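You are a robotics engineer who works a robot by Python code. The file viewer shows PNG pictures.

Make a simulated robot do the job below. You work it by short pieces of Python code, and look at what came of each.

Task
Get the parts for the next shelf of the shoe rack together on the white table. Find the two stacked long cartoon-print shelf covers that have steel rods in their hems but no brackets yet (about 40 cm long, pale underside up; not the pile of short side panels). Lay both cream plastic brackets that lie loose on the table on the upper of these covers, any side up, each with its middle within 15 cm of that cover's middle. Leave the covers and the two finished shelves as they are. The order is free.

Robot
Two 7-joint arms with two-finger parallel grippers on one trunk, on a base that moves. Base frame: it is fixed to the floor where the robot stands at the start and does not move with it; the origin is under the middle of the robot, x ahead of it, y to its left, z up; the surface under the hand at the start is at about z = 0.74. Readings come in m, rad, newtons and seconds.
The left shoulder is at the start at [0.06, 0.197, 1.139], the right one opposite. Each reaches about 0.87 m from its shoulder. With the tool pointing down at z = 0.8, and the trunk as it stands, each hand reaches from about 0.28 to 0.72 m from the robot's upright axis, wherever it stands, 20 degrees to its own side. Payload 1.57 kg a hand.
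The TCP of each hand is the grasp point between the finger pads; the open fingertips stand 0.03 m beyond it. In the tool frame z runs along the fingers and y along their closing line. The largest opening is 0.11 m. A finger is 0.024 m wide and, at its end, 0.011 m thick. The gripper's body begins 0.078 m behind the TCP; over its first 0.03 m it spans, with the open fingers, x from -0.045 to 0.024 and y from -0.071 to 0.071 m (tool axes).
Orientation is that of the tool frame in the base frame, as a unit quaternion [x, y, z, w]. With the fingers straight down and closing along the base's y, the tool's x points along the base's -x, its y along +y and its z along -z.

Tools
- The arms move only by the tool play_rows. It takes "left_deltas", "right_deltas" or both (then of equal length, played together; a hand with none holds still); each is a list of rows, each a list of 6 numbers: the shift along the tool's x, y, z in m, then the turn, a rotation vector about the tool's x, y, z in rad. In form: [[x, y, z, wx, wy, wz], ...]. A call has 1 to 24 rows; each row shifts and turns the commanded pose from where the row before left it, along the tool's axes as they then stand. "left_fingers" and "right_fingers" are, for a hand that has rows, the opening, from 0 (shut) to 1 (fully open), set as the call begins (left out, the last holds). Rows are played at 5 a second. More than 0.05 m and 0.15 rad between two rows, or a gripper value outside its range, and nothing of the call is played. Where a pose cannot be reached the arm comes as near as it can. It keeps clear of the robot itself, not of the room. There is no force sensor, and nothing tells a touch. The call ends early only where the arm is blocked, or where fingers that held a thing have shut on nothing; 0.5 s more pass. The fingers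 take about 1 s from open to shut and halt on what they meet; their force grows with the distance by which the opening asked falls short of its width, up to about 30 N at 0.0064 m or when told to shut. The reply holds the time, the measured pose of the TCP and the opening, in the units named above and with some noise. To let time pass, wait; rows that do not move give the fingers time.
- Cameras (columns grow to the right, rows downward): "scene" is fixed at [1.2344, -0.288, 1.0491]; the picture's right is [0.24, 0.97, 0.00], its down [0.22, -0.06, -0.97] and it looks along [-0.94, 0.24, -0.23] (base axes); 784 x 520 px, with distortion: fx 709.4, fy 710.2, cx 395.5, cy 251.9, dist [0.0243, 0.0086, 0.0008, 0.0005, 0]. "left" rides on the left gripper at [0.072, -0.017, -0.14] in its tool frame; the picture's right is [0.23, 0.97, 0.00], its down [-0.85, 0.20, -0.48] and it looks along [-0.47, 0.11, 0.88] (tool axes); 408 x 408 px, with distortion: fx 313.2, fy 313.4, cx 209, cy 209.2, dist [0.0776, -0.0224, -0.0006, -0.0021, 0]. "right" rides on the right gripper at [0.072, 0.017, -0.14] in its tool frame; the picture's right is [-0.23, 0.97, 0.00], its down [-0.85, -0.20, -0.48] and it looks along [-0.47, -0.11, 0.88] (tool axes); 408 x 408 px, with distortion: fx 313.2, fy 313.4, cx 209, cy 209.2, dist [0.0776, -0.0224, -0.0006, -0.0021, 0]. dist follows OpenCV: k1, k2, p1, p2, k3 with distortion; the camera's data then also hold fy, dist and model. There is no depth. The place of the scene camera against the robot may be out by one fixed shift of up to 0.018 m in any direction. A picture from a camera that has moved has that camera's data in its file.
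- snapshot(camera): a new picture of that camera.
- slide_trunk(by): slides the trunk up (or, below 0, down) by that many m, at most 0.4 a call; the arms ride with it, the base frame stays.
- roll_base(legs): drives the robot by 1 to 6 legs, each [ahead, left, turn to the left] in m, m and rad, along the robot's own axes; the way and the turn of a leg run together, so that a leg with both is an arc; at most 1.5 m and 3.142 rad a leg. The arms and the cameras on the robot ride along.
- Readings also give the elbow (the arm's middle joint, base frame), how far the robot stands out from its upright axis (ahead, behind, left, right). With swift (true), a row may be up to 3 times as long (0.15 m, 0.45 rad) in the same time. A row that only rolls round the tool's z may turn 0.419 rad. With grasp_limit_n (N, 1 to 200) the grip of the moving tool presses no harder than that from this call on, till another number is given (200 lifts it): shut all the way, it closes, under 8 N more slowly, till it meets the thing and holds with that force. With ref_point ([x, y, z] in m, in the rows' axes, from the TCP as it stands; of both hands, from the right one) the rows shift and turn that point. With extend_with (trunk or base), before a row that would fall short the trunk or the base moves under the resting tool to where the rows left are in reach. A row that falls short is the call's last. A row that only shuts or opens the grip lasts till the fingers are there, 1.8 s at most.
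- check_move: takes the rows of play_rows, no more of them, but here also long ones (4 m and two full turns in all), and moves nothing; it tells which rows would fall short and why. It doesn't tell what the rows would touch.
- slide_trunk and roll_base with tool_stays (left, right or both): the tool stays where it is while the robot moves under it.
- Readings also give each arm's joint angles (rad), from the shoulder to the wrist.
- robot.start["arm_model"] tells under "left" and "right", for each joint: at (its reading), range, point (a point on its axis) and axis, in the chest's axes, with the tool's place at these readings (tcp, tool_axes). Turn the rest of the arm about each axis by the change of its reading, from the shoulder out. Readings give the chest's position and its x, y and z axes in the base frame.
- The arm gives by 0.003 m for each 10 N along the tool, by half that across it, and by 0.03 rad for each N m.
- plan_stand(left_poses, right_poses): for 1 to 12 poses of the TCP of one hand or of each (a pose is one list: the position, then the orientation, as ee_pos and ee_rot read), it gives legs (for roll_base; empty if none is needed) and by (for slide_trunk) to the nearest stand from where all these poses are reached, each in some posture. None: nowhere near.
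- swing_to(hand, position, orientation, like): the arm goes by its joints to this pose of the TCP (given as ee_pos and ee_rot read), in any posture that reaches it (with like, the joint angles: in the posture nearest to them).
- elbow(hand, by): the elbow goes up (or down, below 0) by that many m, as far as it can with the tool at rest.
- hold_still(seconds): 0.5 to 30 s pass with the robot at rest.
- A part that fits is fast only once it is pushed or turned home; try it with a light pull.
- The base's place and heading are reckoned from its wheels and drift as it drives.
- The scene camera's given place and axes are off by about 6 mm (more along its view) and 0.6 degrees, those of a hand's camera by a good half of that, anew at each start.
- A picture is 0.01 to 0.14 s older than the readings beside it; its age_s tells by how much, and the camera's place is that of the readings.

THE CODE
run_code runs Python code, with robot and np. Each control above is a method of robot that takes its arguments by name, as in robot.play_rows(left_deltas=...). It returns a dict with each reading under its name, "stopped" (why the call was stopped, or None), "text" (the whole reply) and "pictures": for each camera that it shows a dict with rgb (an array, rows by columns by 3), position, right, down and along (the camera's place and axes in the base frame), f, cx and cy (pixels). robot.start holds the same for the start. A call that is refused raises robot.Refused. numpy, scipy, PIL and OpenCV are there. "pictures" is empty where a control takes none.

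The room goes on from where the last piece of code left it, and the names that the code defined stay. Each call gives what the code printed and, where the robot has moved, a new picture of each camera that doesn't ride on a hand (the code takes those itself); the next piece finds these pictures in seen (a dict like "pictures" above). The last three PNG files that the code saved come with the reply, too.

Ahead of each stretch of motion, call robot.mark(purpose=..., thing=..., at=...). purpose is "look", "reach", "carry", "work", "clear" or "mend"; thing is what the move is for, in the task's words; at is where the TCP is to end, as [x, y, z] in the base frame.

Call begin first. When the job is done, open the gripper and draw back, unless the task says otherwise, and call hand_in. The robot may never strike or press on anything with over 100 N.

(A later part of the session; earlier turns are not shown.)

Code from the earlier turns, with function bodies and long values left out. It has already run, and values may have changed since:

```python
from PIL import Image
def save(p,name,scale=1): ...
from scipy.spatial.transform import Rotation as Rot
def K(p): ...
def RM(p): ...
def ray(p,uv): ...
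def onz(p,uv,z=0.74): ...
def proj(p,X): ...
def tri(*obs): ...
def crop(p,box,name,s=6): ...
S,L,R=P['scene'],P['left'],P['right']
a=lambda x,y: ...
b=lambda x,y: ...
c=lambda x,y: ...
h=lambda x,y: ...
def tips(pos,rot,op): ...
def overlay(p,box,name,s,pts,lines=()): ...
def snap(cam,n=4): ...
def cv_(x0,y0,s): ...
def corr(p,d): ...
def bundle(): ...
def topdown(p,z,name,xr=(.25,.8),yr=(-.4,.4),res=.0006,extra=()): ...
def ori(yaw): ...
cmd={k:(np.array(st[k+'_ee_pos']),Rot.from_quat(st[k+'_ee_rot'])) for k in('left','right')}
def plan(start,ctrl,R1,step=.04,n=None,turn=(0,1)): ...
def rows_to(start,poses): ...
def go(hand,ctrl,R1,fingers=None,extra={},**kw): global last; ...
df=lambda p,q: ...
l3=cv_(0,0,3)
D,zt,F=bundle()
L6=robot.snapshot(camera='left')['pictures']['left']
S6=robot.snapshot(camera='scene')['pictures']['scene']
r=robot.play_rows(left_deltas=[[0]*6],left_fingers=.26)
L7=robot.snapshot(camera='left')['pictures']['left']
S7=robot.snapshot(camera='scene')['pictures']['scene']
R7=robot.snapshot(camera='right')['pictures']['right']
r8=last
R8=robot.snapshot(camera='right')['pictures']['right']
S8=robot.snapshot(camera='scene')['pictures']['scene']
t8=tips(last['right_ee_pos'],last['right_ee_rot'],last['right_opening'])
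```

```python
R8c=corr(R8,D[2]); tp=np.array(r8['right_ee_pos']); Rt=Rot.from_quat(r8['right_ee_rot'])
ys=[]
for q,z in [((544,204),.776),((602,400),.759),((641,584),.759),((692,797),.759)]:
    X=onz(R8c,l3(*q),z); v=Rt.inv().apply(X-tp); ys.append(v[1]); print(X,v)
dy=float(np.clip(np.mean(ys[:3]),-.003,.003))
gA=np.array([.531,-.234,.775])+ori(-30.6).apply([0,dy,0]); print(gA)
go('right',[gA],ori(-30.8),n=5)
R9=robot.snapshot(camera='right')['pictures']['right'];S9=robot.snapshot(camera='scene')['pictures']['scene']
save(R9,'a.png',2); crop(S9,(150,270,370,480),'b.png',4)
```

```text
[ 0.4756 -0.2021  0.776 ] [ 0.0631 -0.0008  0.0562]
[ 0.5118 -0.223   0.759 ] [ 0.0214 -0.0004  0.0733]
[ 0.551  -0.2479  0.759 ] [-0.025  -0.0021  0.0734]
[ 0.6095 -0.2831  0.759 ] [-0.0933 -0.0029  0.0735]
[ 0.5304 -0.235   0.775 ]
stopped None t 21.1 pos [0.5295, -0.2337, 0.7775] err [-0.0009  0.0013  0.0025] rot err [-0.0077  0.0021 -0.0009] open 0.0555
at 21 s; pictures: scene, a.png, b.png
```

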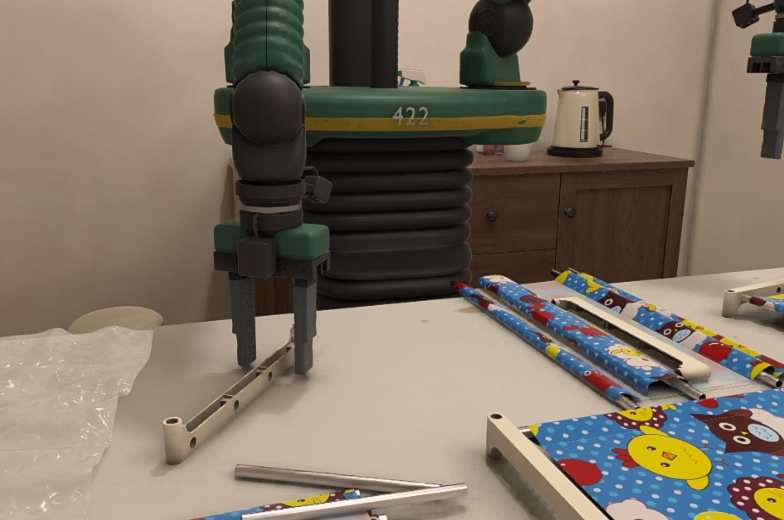

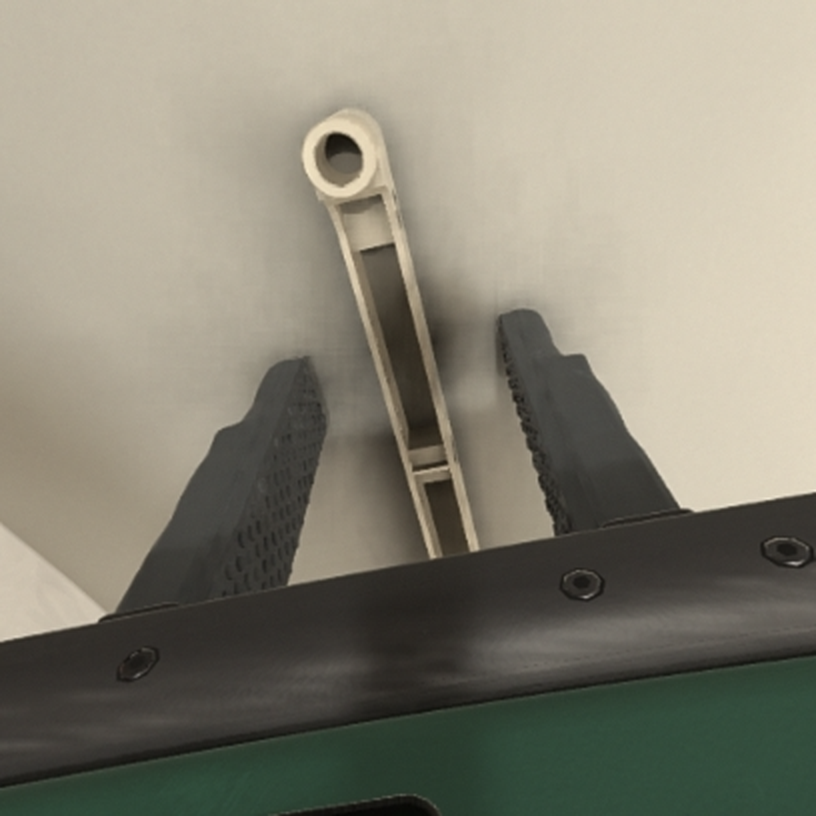

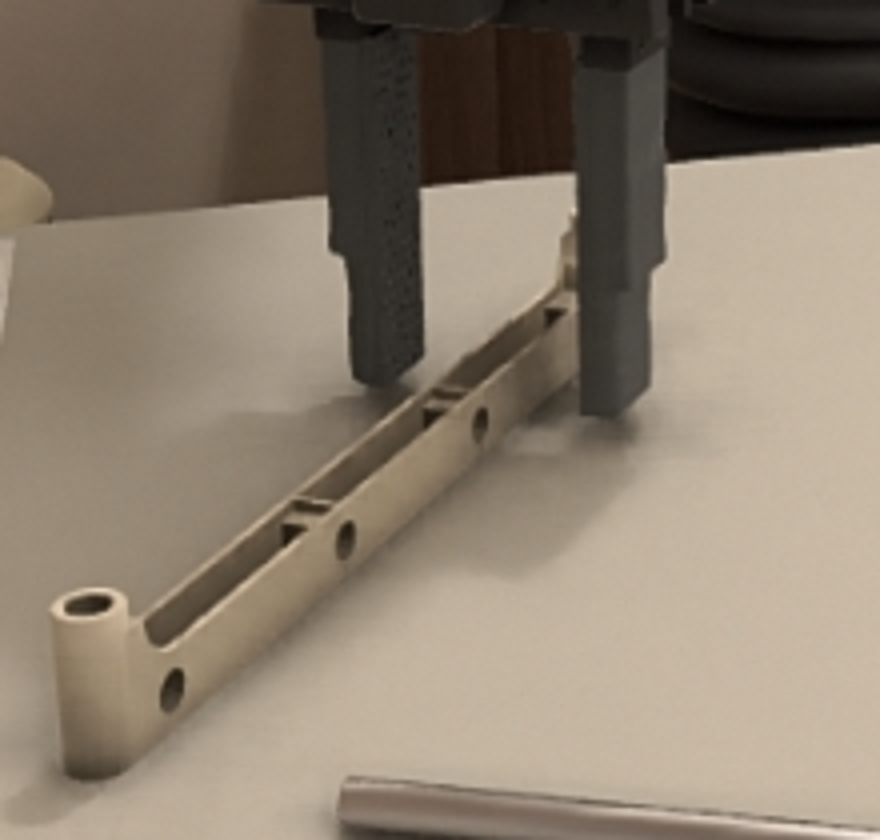

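```python
r=robot.play_rows(right_deltas=[[0]*6],right_fingers=0,grasp_limit_n=26)
print(r['stopped'],r['right_opening'],r['right_ee_pos'],r['right_ee_rot'],r['t']); r10=r
R10=robot.snapshot(camera='right')['pictures']['right']; save(R10,'a.png',2)
path=[(gA[0],gA[1],.89),(.44,-.01,.89),(.369,.2045,.89),(.369,.2045,.822)]
rows,_=plan(cmd['right'],path,ori(4.3),step=.035,turn=(.12,.85)); print(len(rows))
print(robot.check_move(right_deltas=rows)['text'])
```

```text
None 0.0145 [0.5297, -0.2351, 0.7771] [0.266, 0.964, -0.004, -0.002] 22.4
20
every row is in reach
at 22 s; pictures: scene, a.png
```

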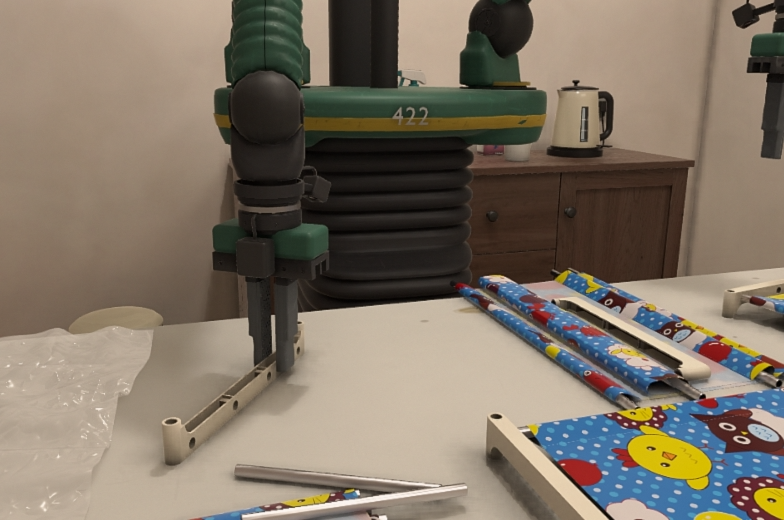

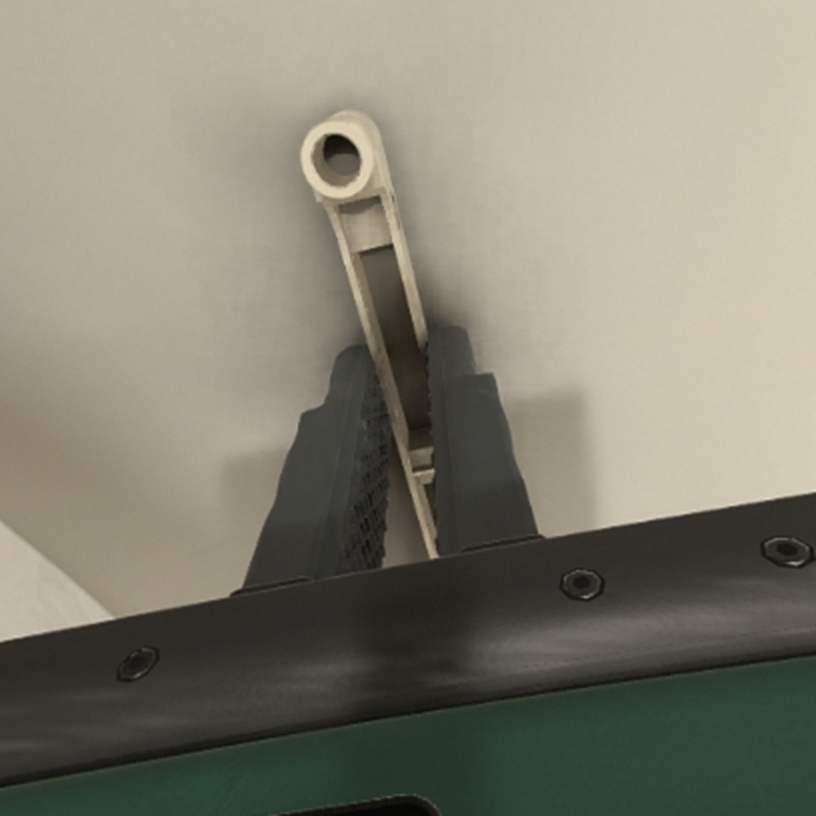

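```python
robot.mark(purpose='carry',thing='second cream plastic bracket, onto the upper shelf cover',at=[.369,.2045,.779])
go('right',path,ori(4.3),step=.035,turn=(.12,.85)); r11=last
R11=robot.snapshot(camera='right')['pictures']['right'];S11=robot.snapshot(camera='scene')['pictures']['scene']
save(R11,'a.png',3); crop(S11,(440,200,784,430),'b.png',4)
topdown(corr(R11,D[2]),.75,'c.png',xr=(.22,.55),yr=(0,.4),res=.0004)
```

```text
stopped None t 27.5 pos [0.3691, 0.2061, 0.822] err [0.0001 0.0016 0.    ] rot err [ 0.002   0.0001 -0.003 ] open 0.0143
at 28 s; pictures: scene, a.png, b.png, c.png
```

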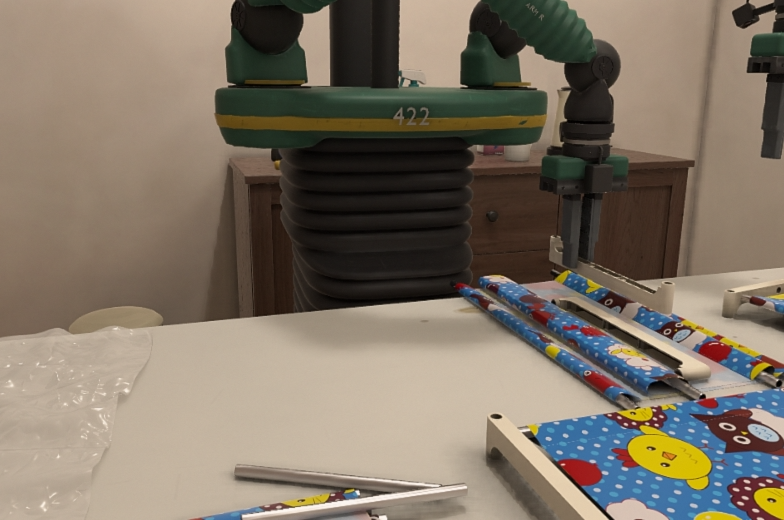

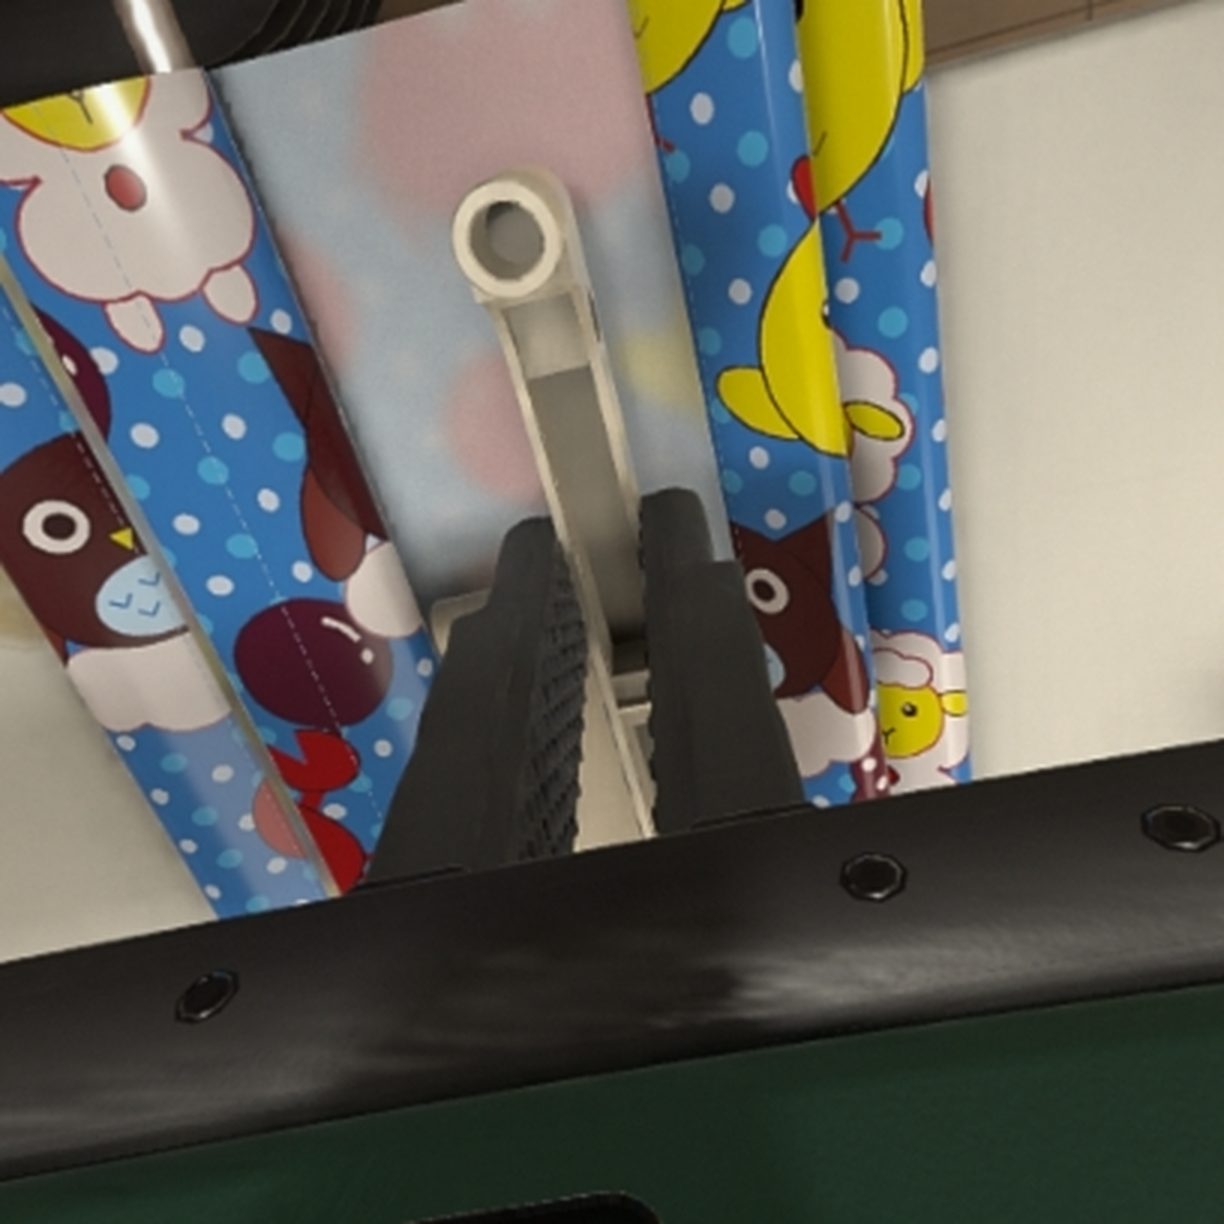

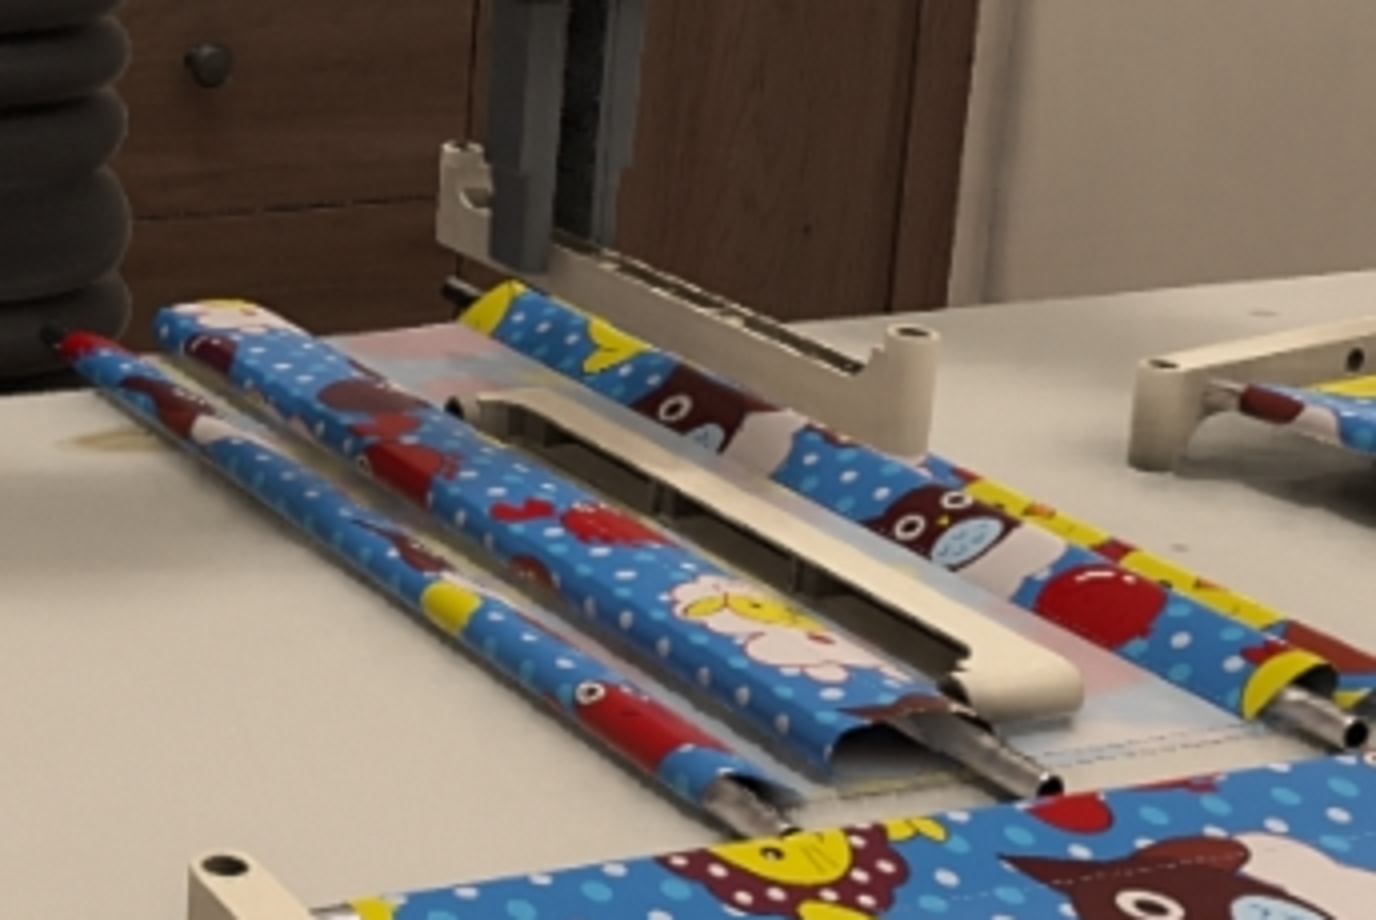

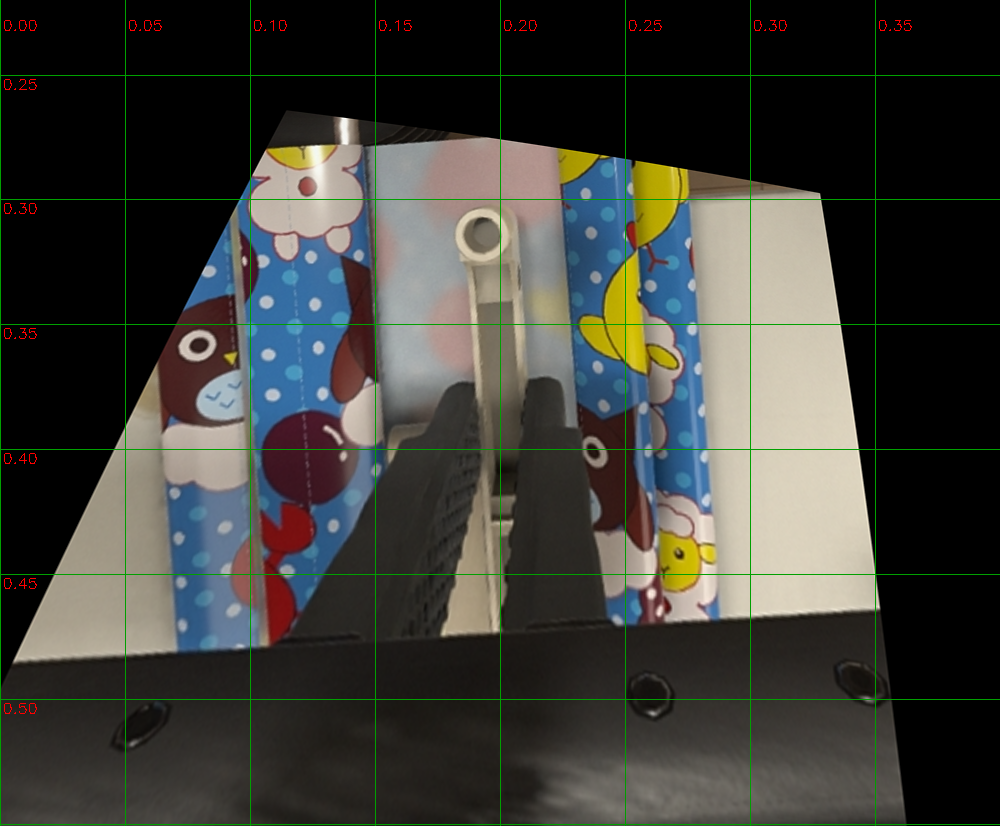

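```python
R11c=corr(R11,D[2]); tp=np.array(r11['right_ee_pos']); Rt=Rot.from_quat(r11['right_ee_rot']); Sc=corr(S11,D[0])
for n,q,z in [('hem2',(630,10),.744),('hem2',(676,260),.744),('hem2',(726,520),.744),('hem1',(212,72),.75),('hem1',(392,540),.75),('Bend',(436,603),.751),('Bend',(488,590),.751),('Bbar',(580,800),.758)]:
    X=onz(R11c,l3(*q),z); print(n,X,Rt.inv().apply(X-tp))
b5=cv_(440,200,4)
# post tops: intersect scene rays with the tool's x-z plane
for q in [(461,147),(912,331)]:
    o,d=ray(Sc,b5(*q)); nrm=Rt.apply([0,1,0]); X=o+d*((tp-o)@nrm)/(d@nrm); print('post',X,Rt.inv().apply(X-tp))
for q,xx in [((461,147),.063),((912,331),-.189)]:
    o,d=ray(Sc,b5(*q)); nrm=Rt.apply([1,0,0]); X=o+d*((tp-o)@nrm+xx)/(d@nrm); print('post by x',X,Rt.inv().apply(X-tp))
im=np.hstack([np.asarray(p['rgb'])[40:280,140:240] for p in (R10,R11)]).astype(np.uint8)
Image.fromarray(im).resize((1000,1200),Image.BICUBIC).save('a.png')
```

```text
hem2 [0.2802 0.2234 0.744 ] [0.0875 0.0235 0.078 ]
hem2 [0.3235 0.2262 0.744 ] [0.044  0.0231 0.078 ]
hem2 [0.3831 0.2304 0.744 ] [-0.0157  0.0231  0.078 ]
hem1 [0.2788 0.1462 0.75  ] [ 0.0944 -0.0534  0.0719]
hem1 [0.3729 0.1519 0.75  ] [ 0.0001 -0.0545  0.0719]
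Bend [0.3902 0.158  0.751 ] [-0.0176 -0.0496  0.0709]
Bend [0.3888 0.1712 0.751 ] [-0.0172 -0.0364  0.0709]
Bbar [0.45   0.1827 0.758 ] [-0.079  -0.0293  0.0639]
post [0.305  0.2015 0.8221] [ 0.0643  0.     -0.0001]
post [0.5571 0.2197 0.8211] [-0.1885  0.      0.0009]
post by x [0.3063 0.2008 0.8224] [ 0.063  -0.0008 -0.0004]
post by x [0.5576 0.2193 0.8213] [-0.189  -0.0004  0.0007]
at 28 s; pictures: a.png
```

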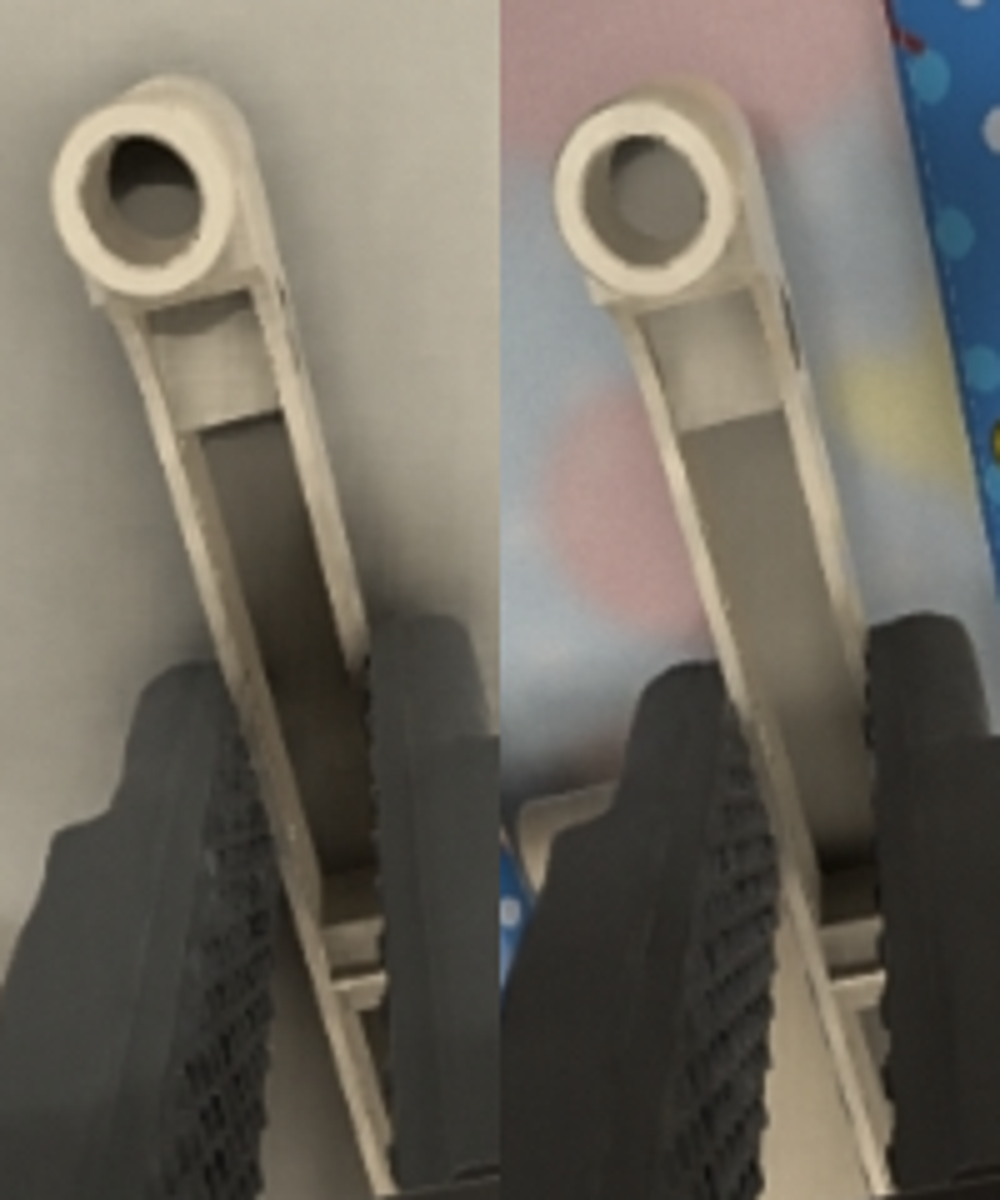

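```python
go('right',[(.368,.204,.779)],ori(4.4),n=5); r12=last
R12=robot.snapshot(camera='right')['pictures']['right'];S12=robot.snapshot(camera='scene')['pictures']['scene']
save(R12,'a.png',2); crop(S12,(440,200,784,430),'b.png',4)
```

```text
stopped None t 28.9 pos [0.3683, 0.2049, 0.7794] err [0.0003 0.0009 0.0004] rot err [ 0.0001 -0.002  -0.0048] open 0.0143
at 29 s; pictures: scene, a.png, b.png
```

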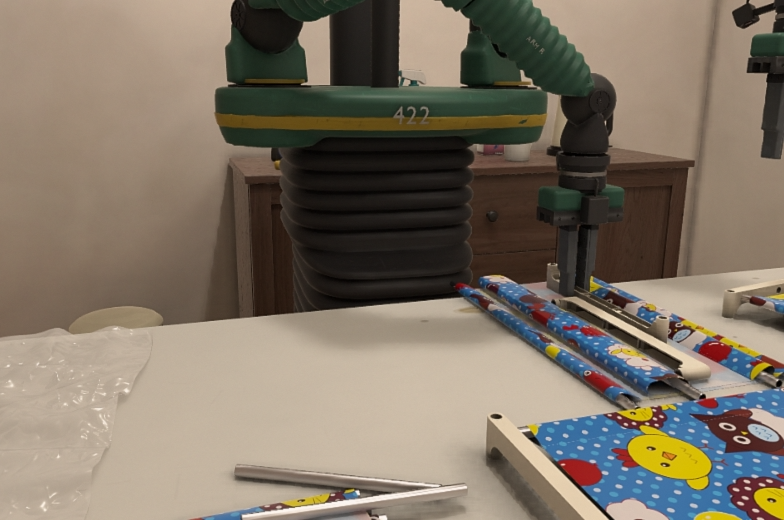

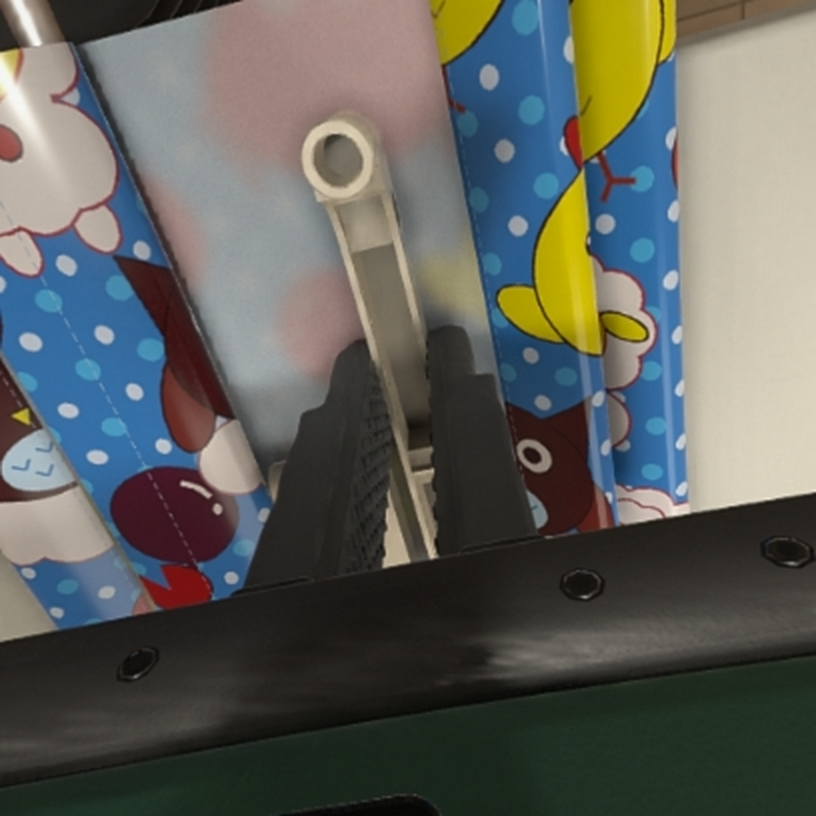

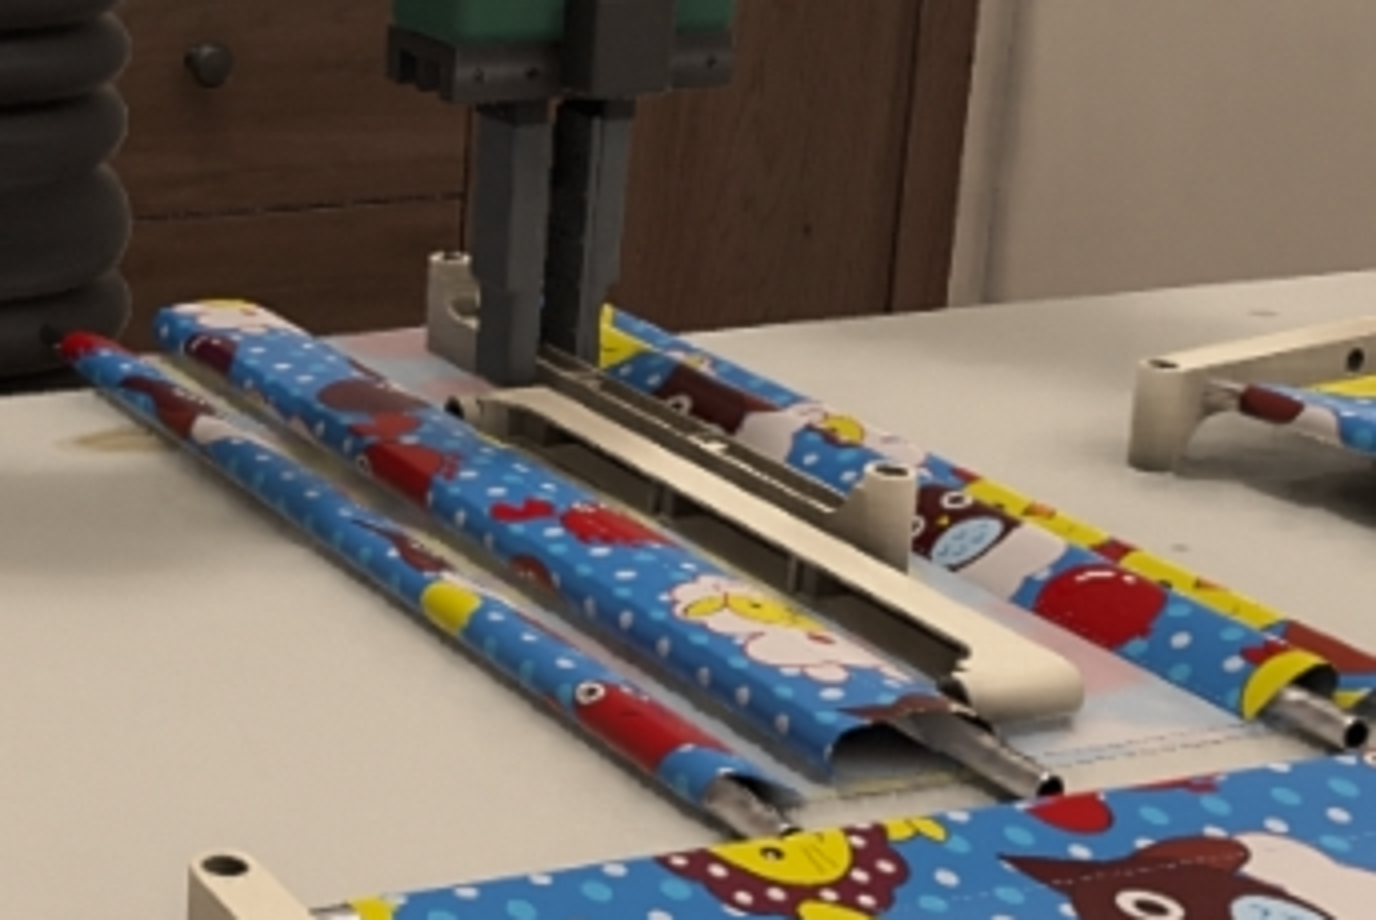

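```python
robot.mark(purpose='clear',thing='second cream plastic bracket on the upper shelf cover',at=[.38,.11,.98])
r=robot.play_rows(right_deltas=[[0]*6],right_fingers=.21); print(r['right_opening'],r['stopped'])
go('right',[(.368,.204,.83)],ori(4.4),n=3)
rows,end=plan(cmd['right'],[(.368,.204,.92),(.38,.11,.98)],ori(4.4))
r=robot.play_rows(right_deltas=rows,right_fingers=1,left_deltas=[[0]*6]*len(rows),left_fingers=1); cmd['right']=end
print(r['text'])
R13=robot.snapshot(camera='right')['pictures']['right'];S13=robot.snapshot(camera='scene')['pictures']['scene']
save(R13,'a.png',3); crop(S13,(440,200,784,430),'b.png',4)
Image.fromarray(np.clip(df(S,S13)*4,0,255).astype(np.uint8)).save('c.png')
```

```text
0.0233 None
stopped None t 30.8 pos [0.3679, 0.2044, 0.8295] err [-0.0001  0.0004 -0.0005] rot err [-0.      0.     -0.0048] open 0.0233
t: 32.8
left_ee_pos: [0.4596, 0.4415, 0.9796]
left_ee_rot: [-0.039, 0.999, -0.001, 0.0]
left_opening: 0.1098
left_joint angles: [0.749, 0.583, 0.271, 1.644, -0.182, 0.941, -0.339]
left_elbow: [0.2114, 0.3246, 1.379]
right_ee_pos: [0.3807, 0.1108, 0.982]
right_ee_rot: [-0.037, 0.999, -0.001, 0.0]
right_opening: 0.1094
right_joint angles: [-0.033, 0.745, 1.023, 1.761, -0.728, 1.061, 1.243]
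right_elbow: [0.2844, -0.1637, 1.3506]
left joints allow a turn about the tool's z of: [3.316, -4.014]
right joints allow a turn about the tool's z of: [2.094, -4.538]
trunk travel left (down, up): [-0.634, 0.356]
robot x, y, heading: [-0.0005, 0.0022, 0.005]
stands out: [0.513, 0.29, 0.514, 0.265]
chest position: [0.0034, 0.0009, 1.1378]
chest axes: [[1.0, 0.0, -0.0021], [0.0, 1.0, -0.0017], [0.0021, 0.0017, 1.0]]
at 33 s; pictures: scene, a.png, b.png, c.png
```

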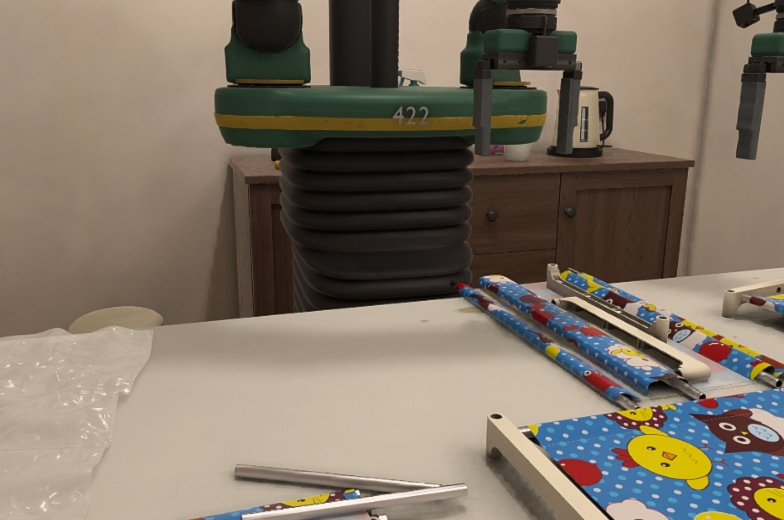

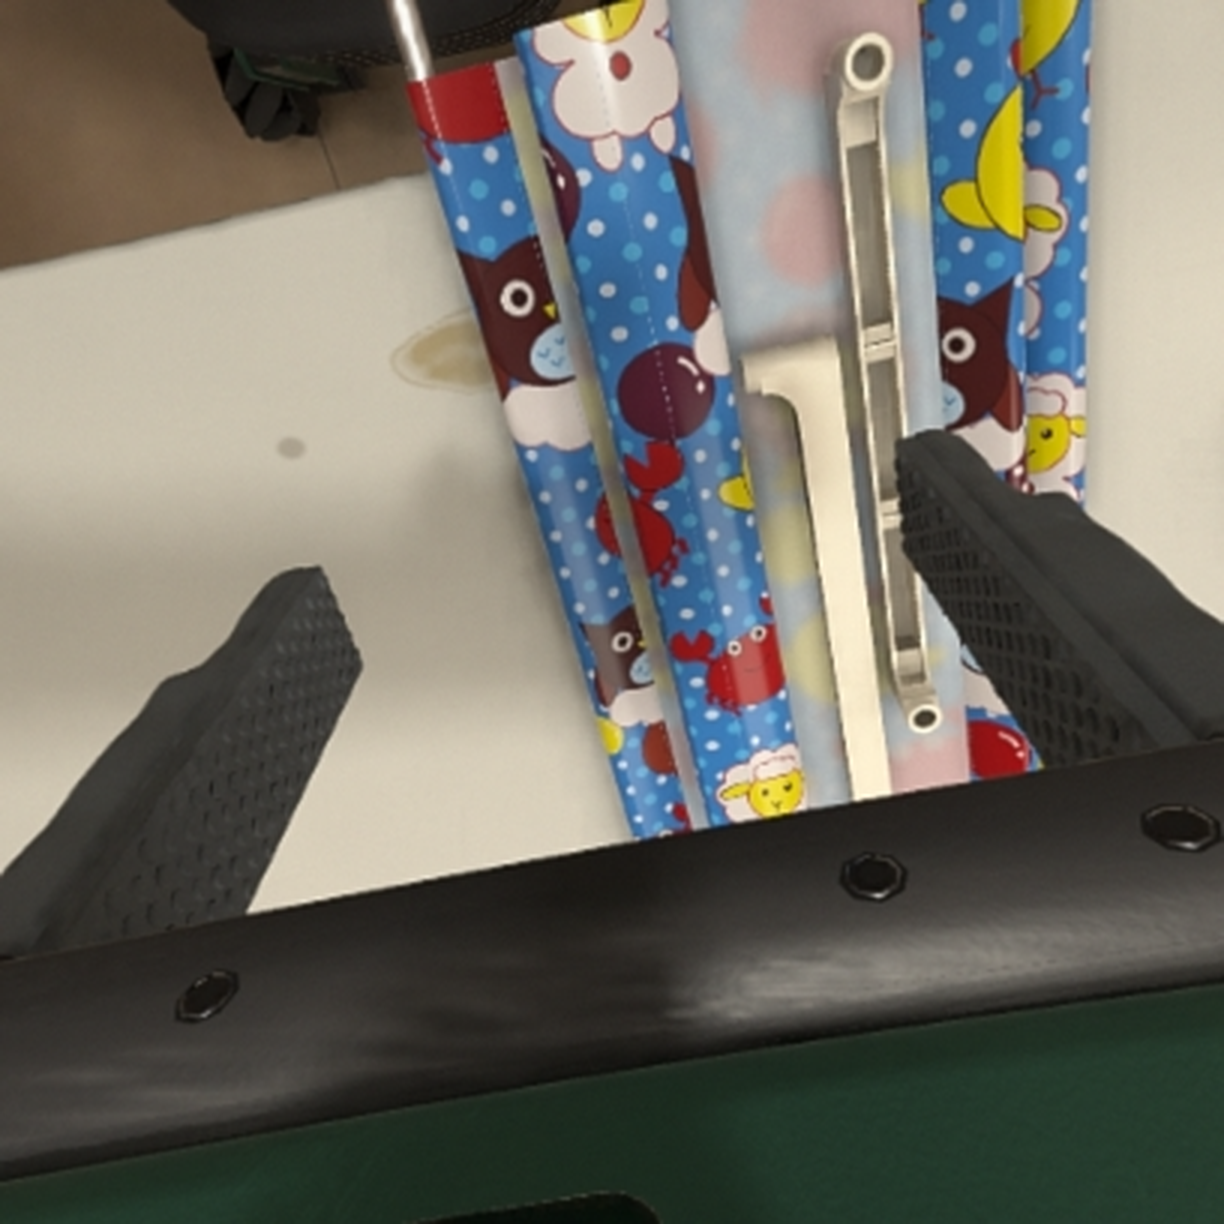

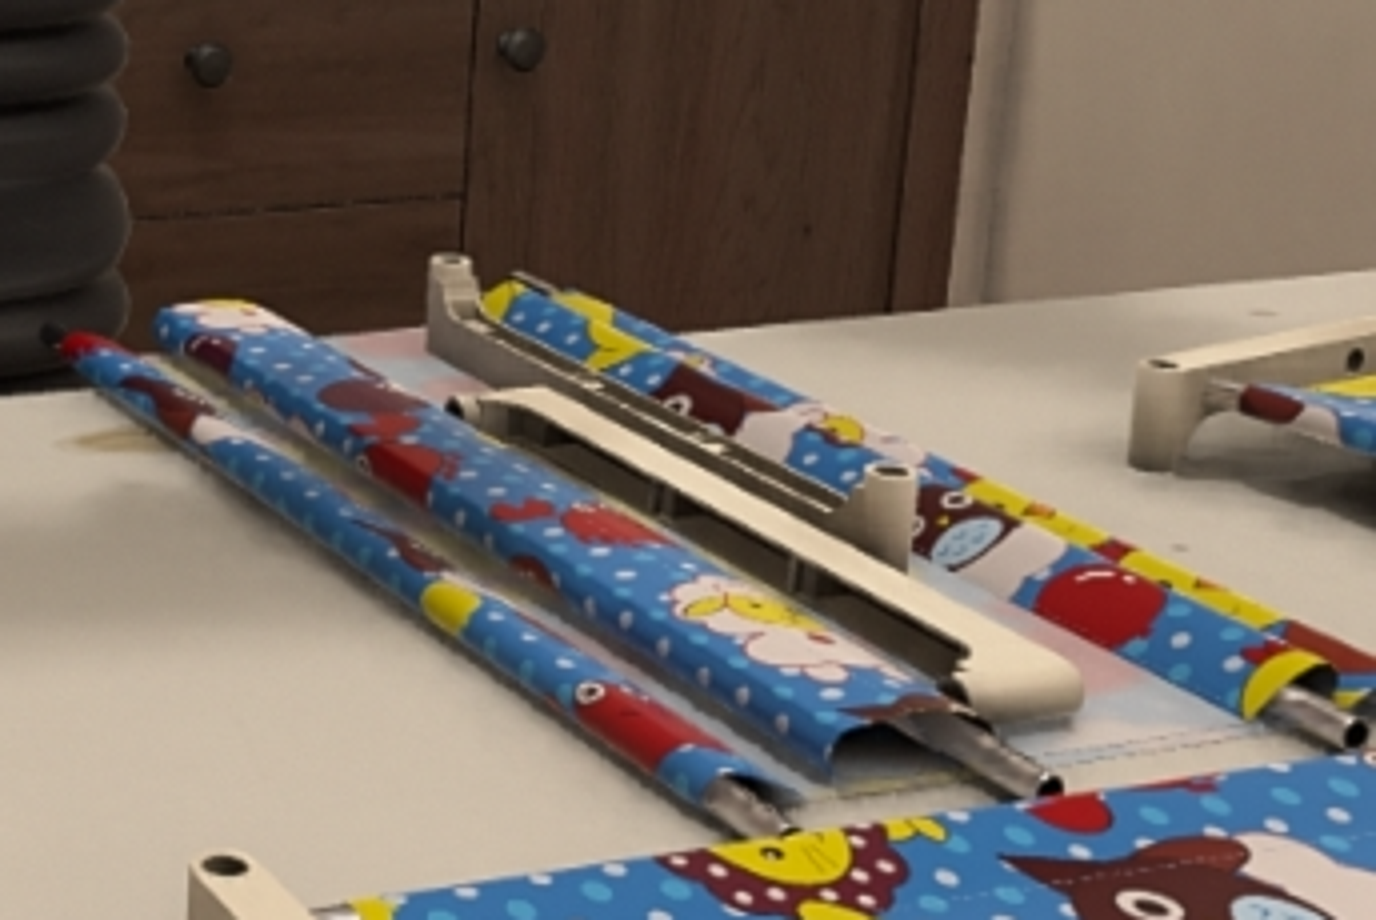

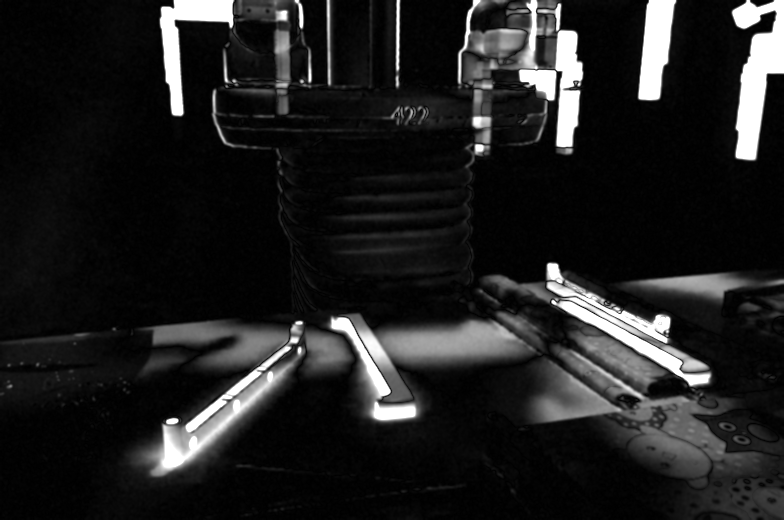

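```python
Rc=corr(R13,D[2]);Sc=corr(S13,D[0])
A1=tri((Sc,b5(450,260)),(Rc,l3(866,62)))[0];A2=tri((Sc,b5(890,470)),(Rc,l3(924,717)))[0]
B1=onz(Rc,l3(792,348),.751);B2=onz(Sc,b5(1022,697),.751)
cm=np.mean([onz(Sc,b(*q),.757) for q in [(165,105),(520,85),(1320,455),(845,530)]],0)
print(A1,A2,B1,B2,'cover',cm)
print(np.linalg.norm(((A1+A2)/2-cm)[:2]),np.linalg.norm(((B1+B2)/2-cm)[:2]))
```

```text
[0.3071 0.1993 0.7791] [0.5547 0.2181 0.7775] [0.3942 0.1759 0.751 ] [0.6557 0.1925 0.751 ] cover [0.4695 0.1884 0.757 ]
0.04358266271528818 0.05563150894265663
at 33 s; pictures: none, as the robot has not moved
```

Request:
hand_in()

```text
Handed in.
```

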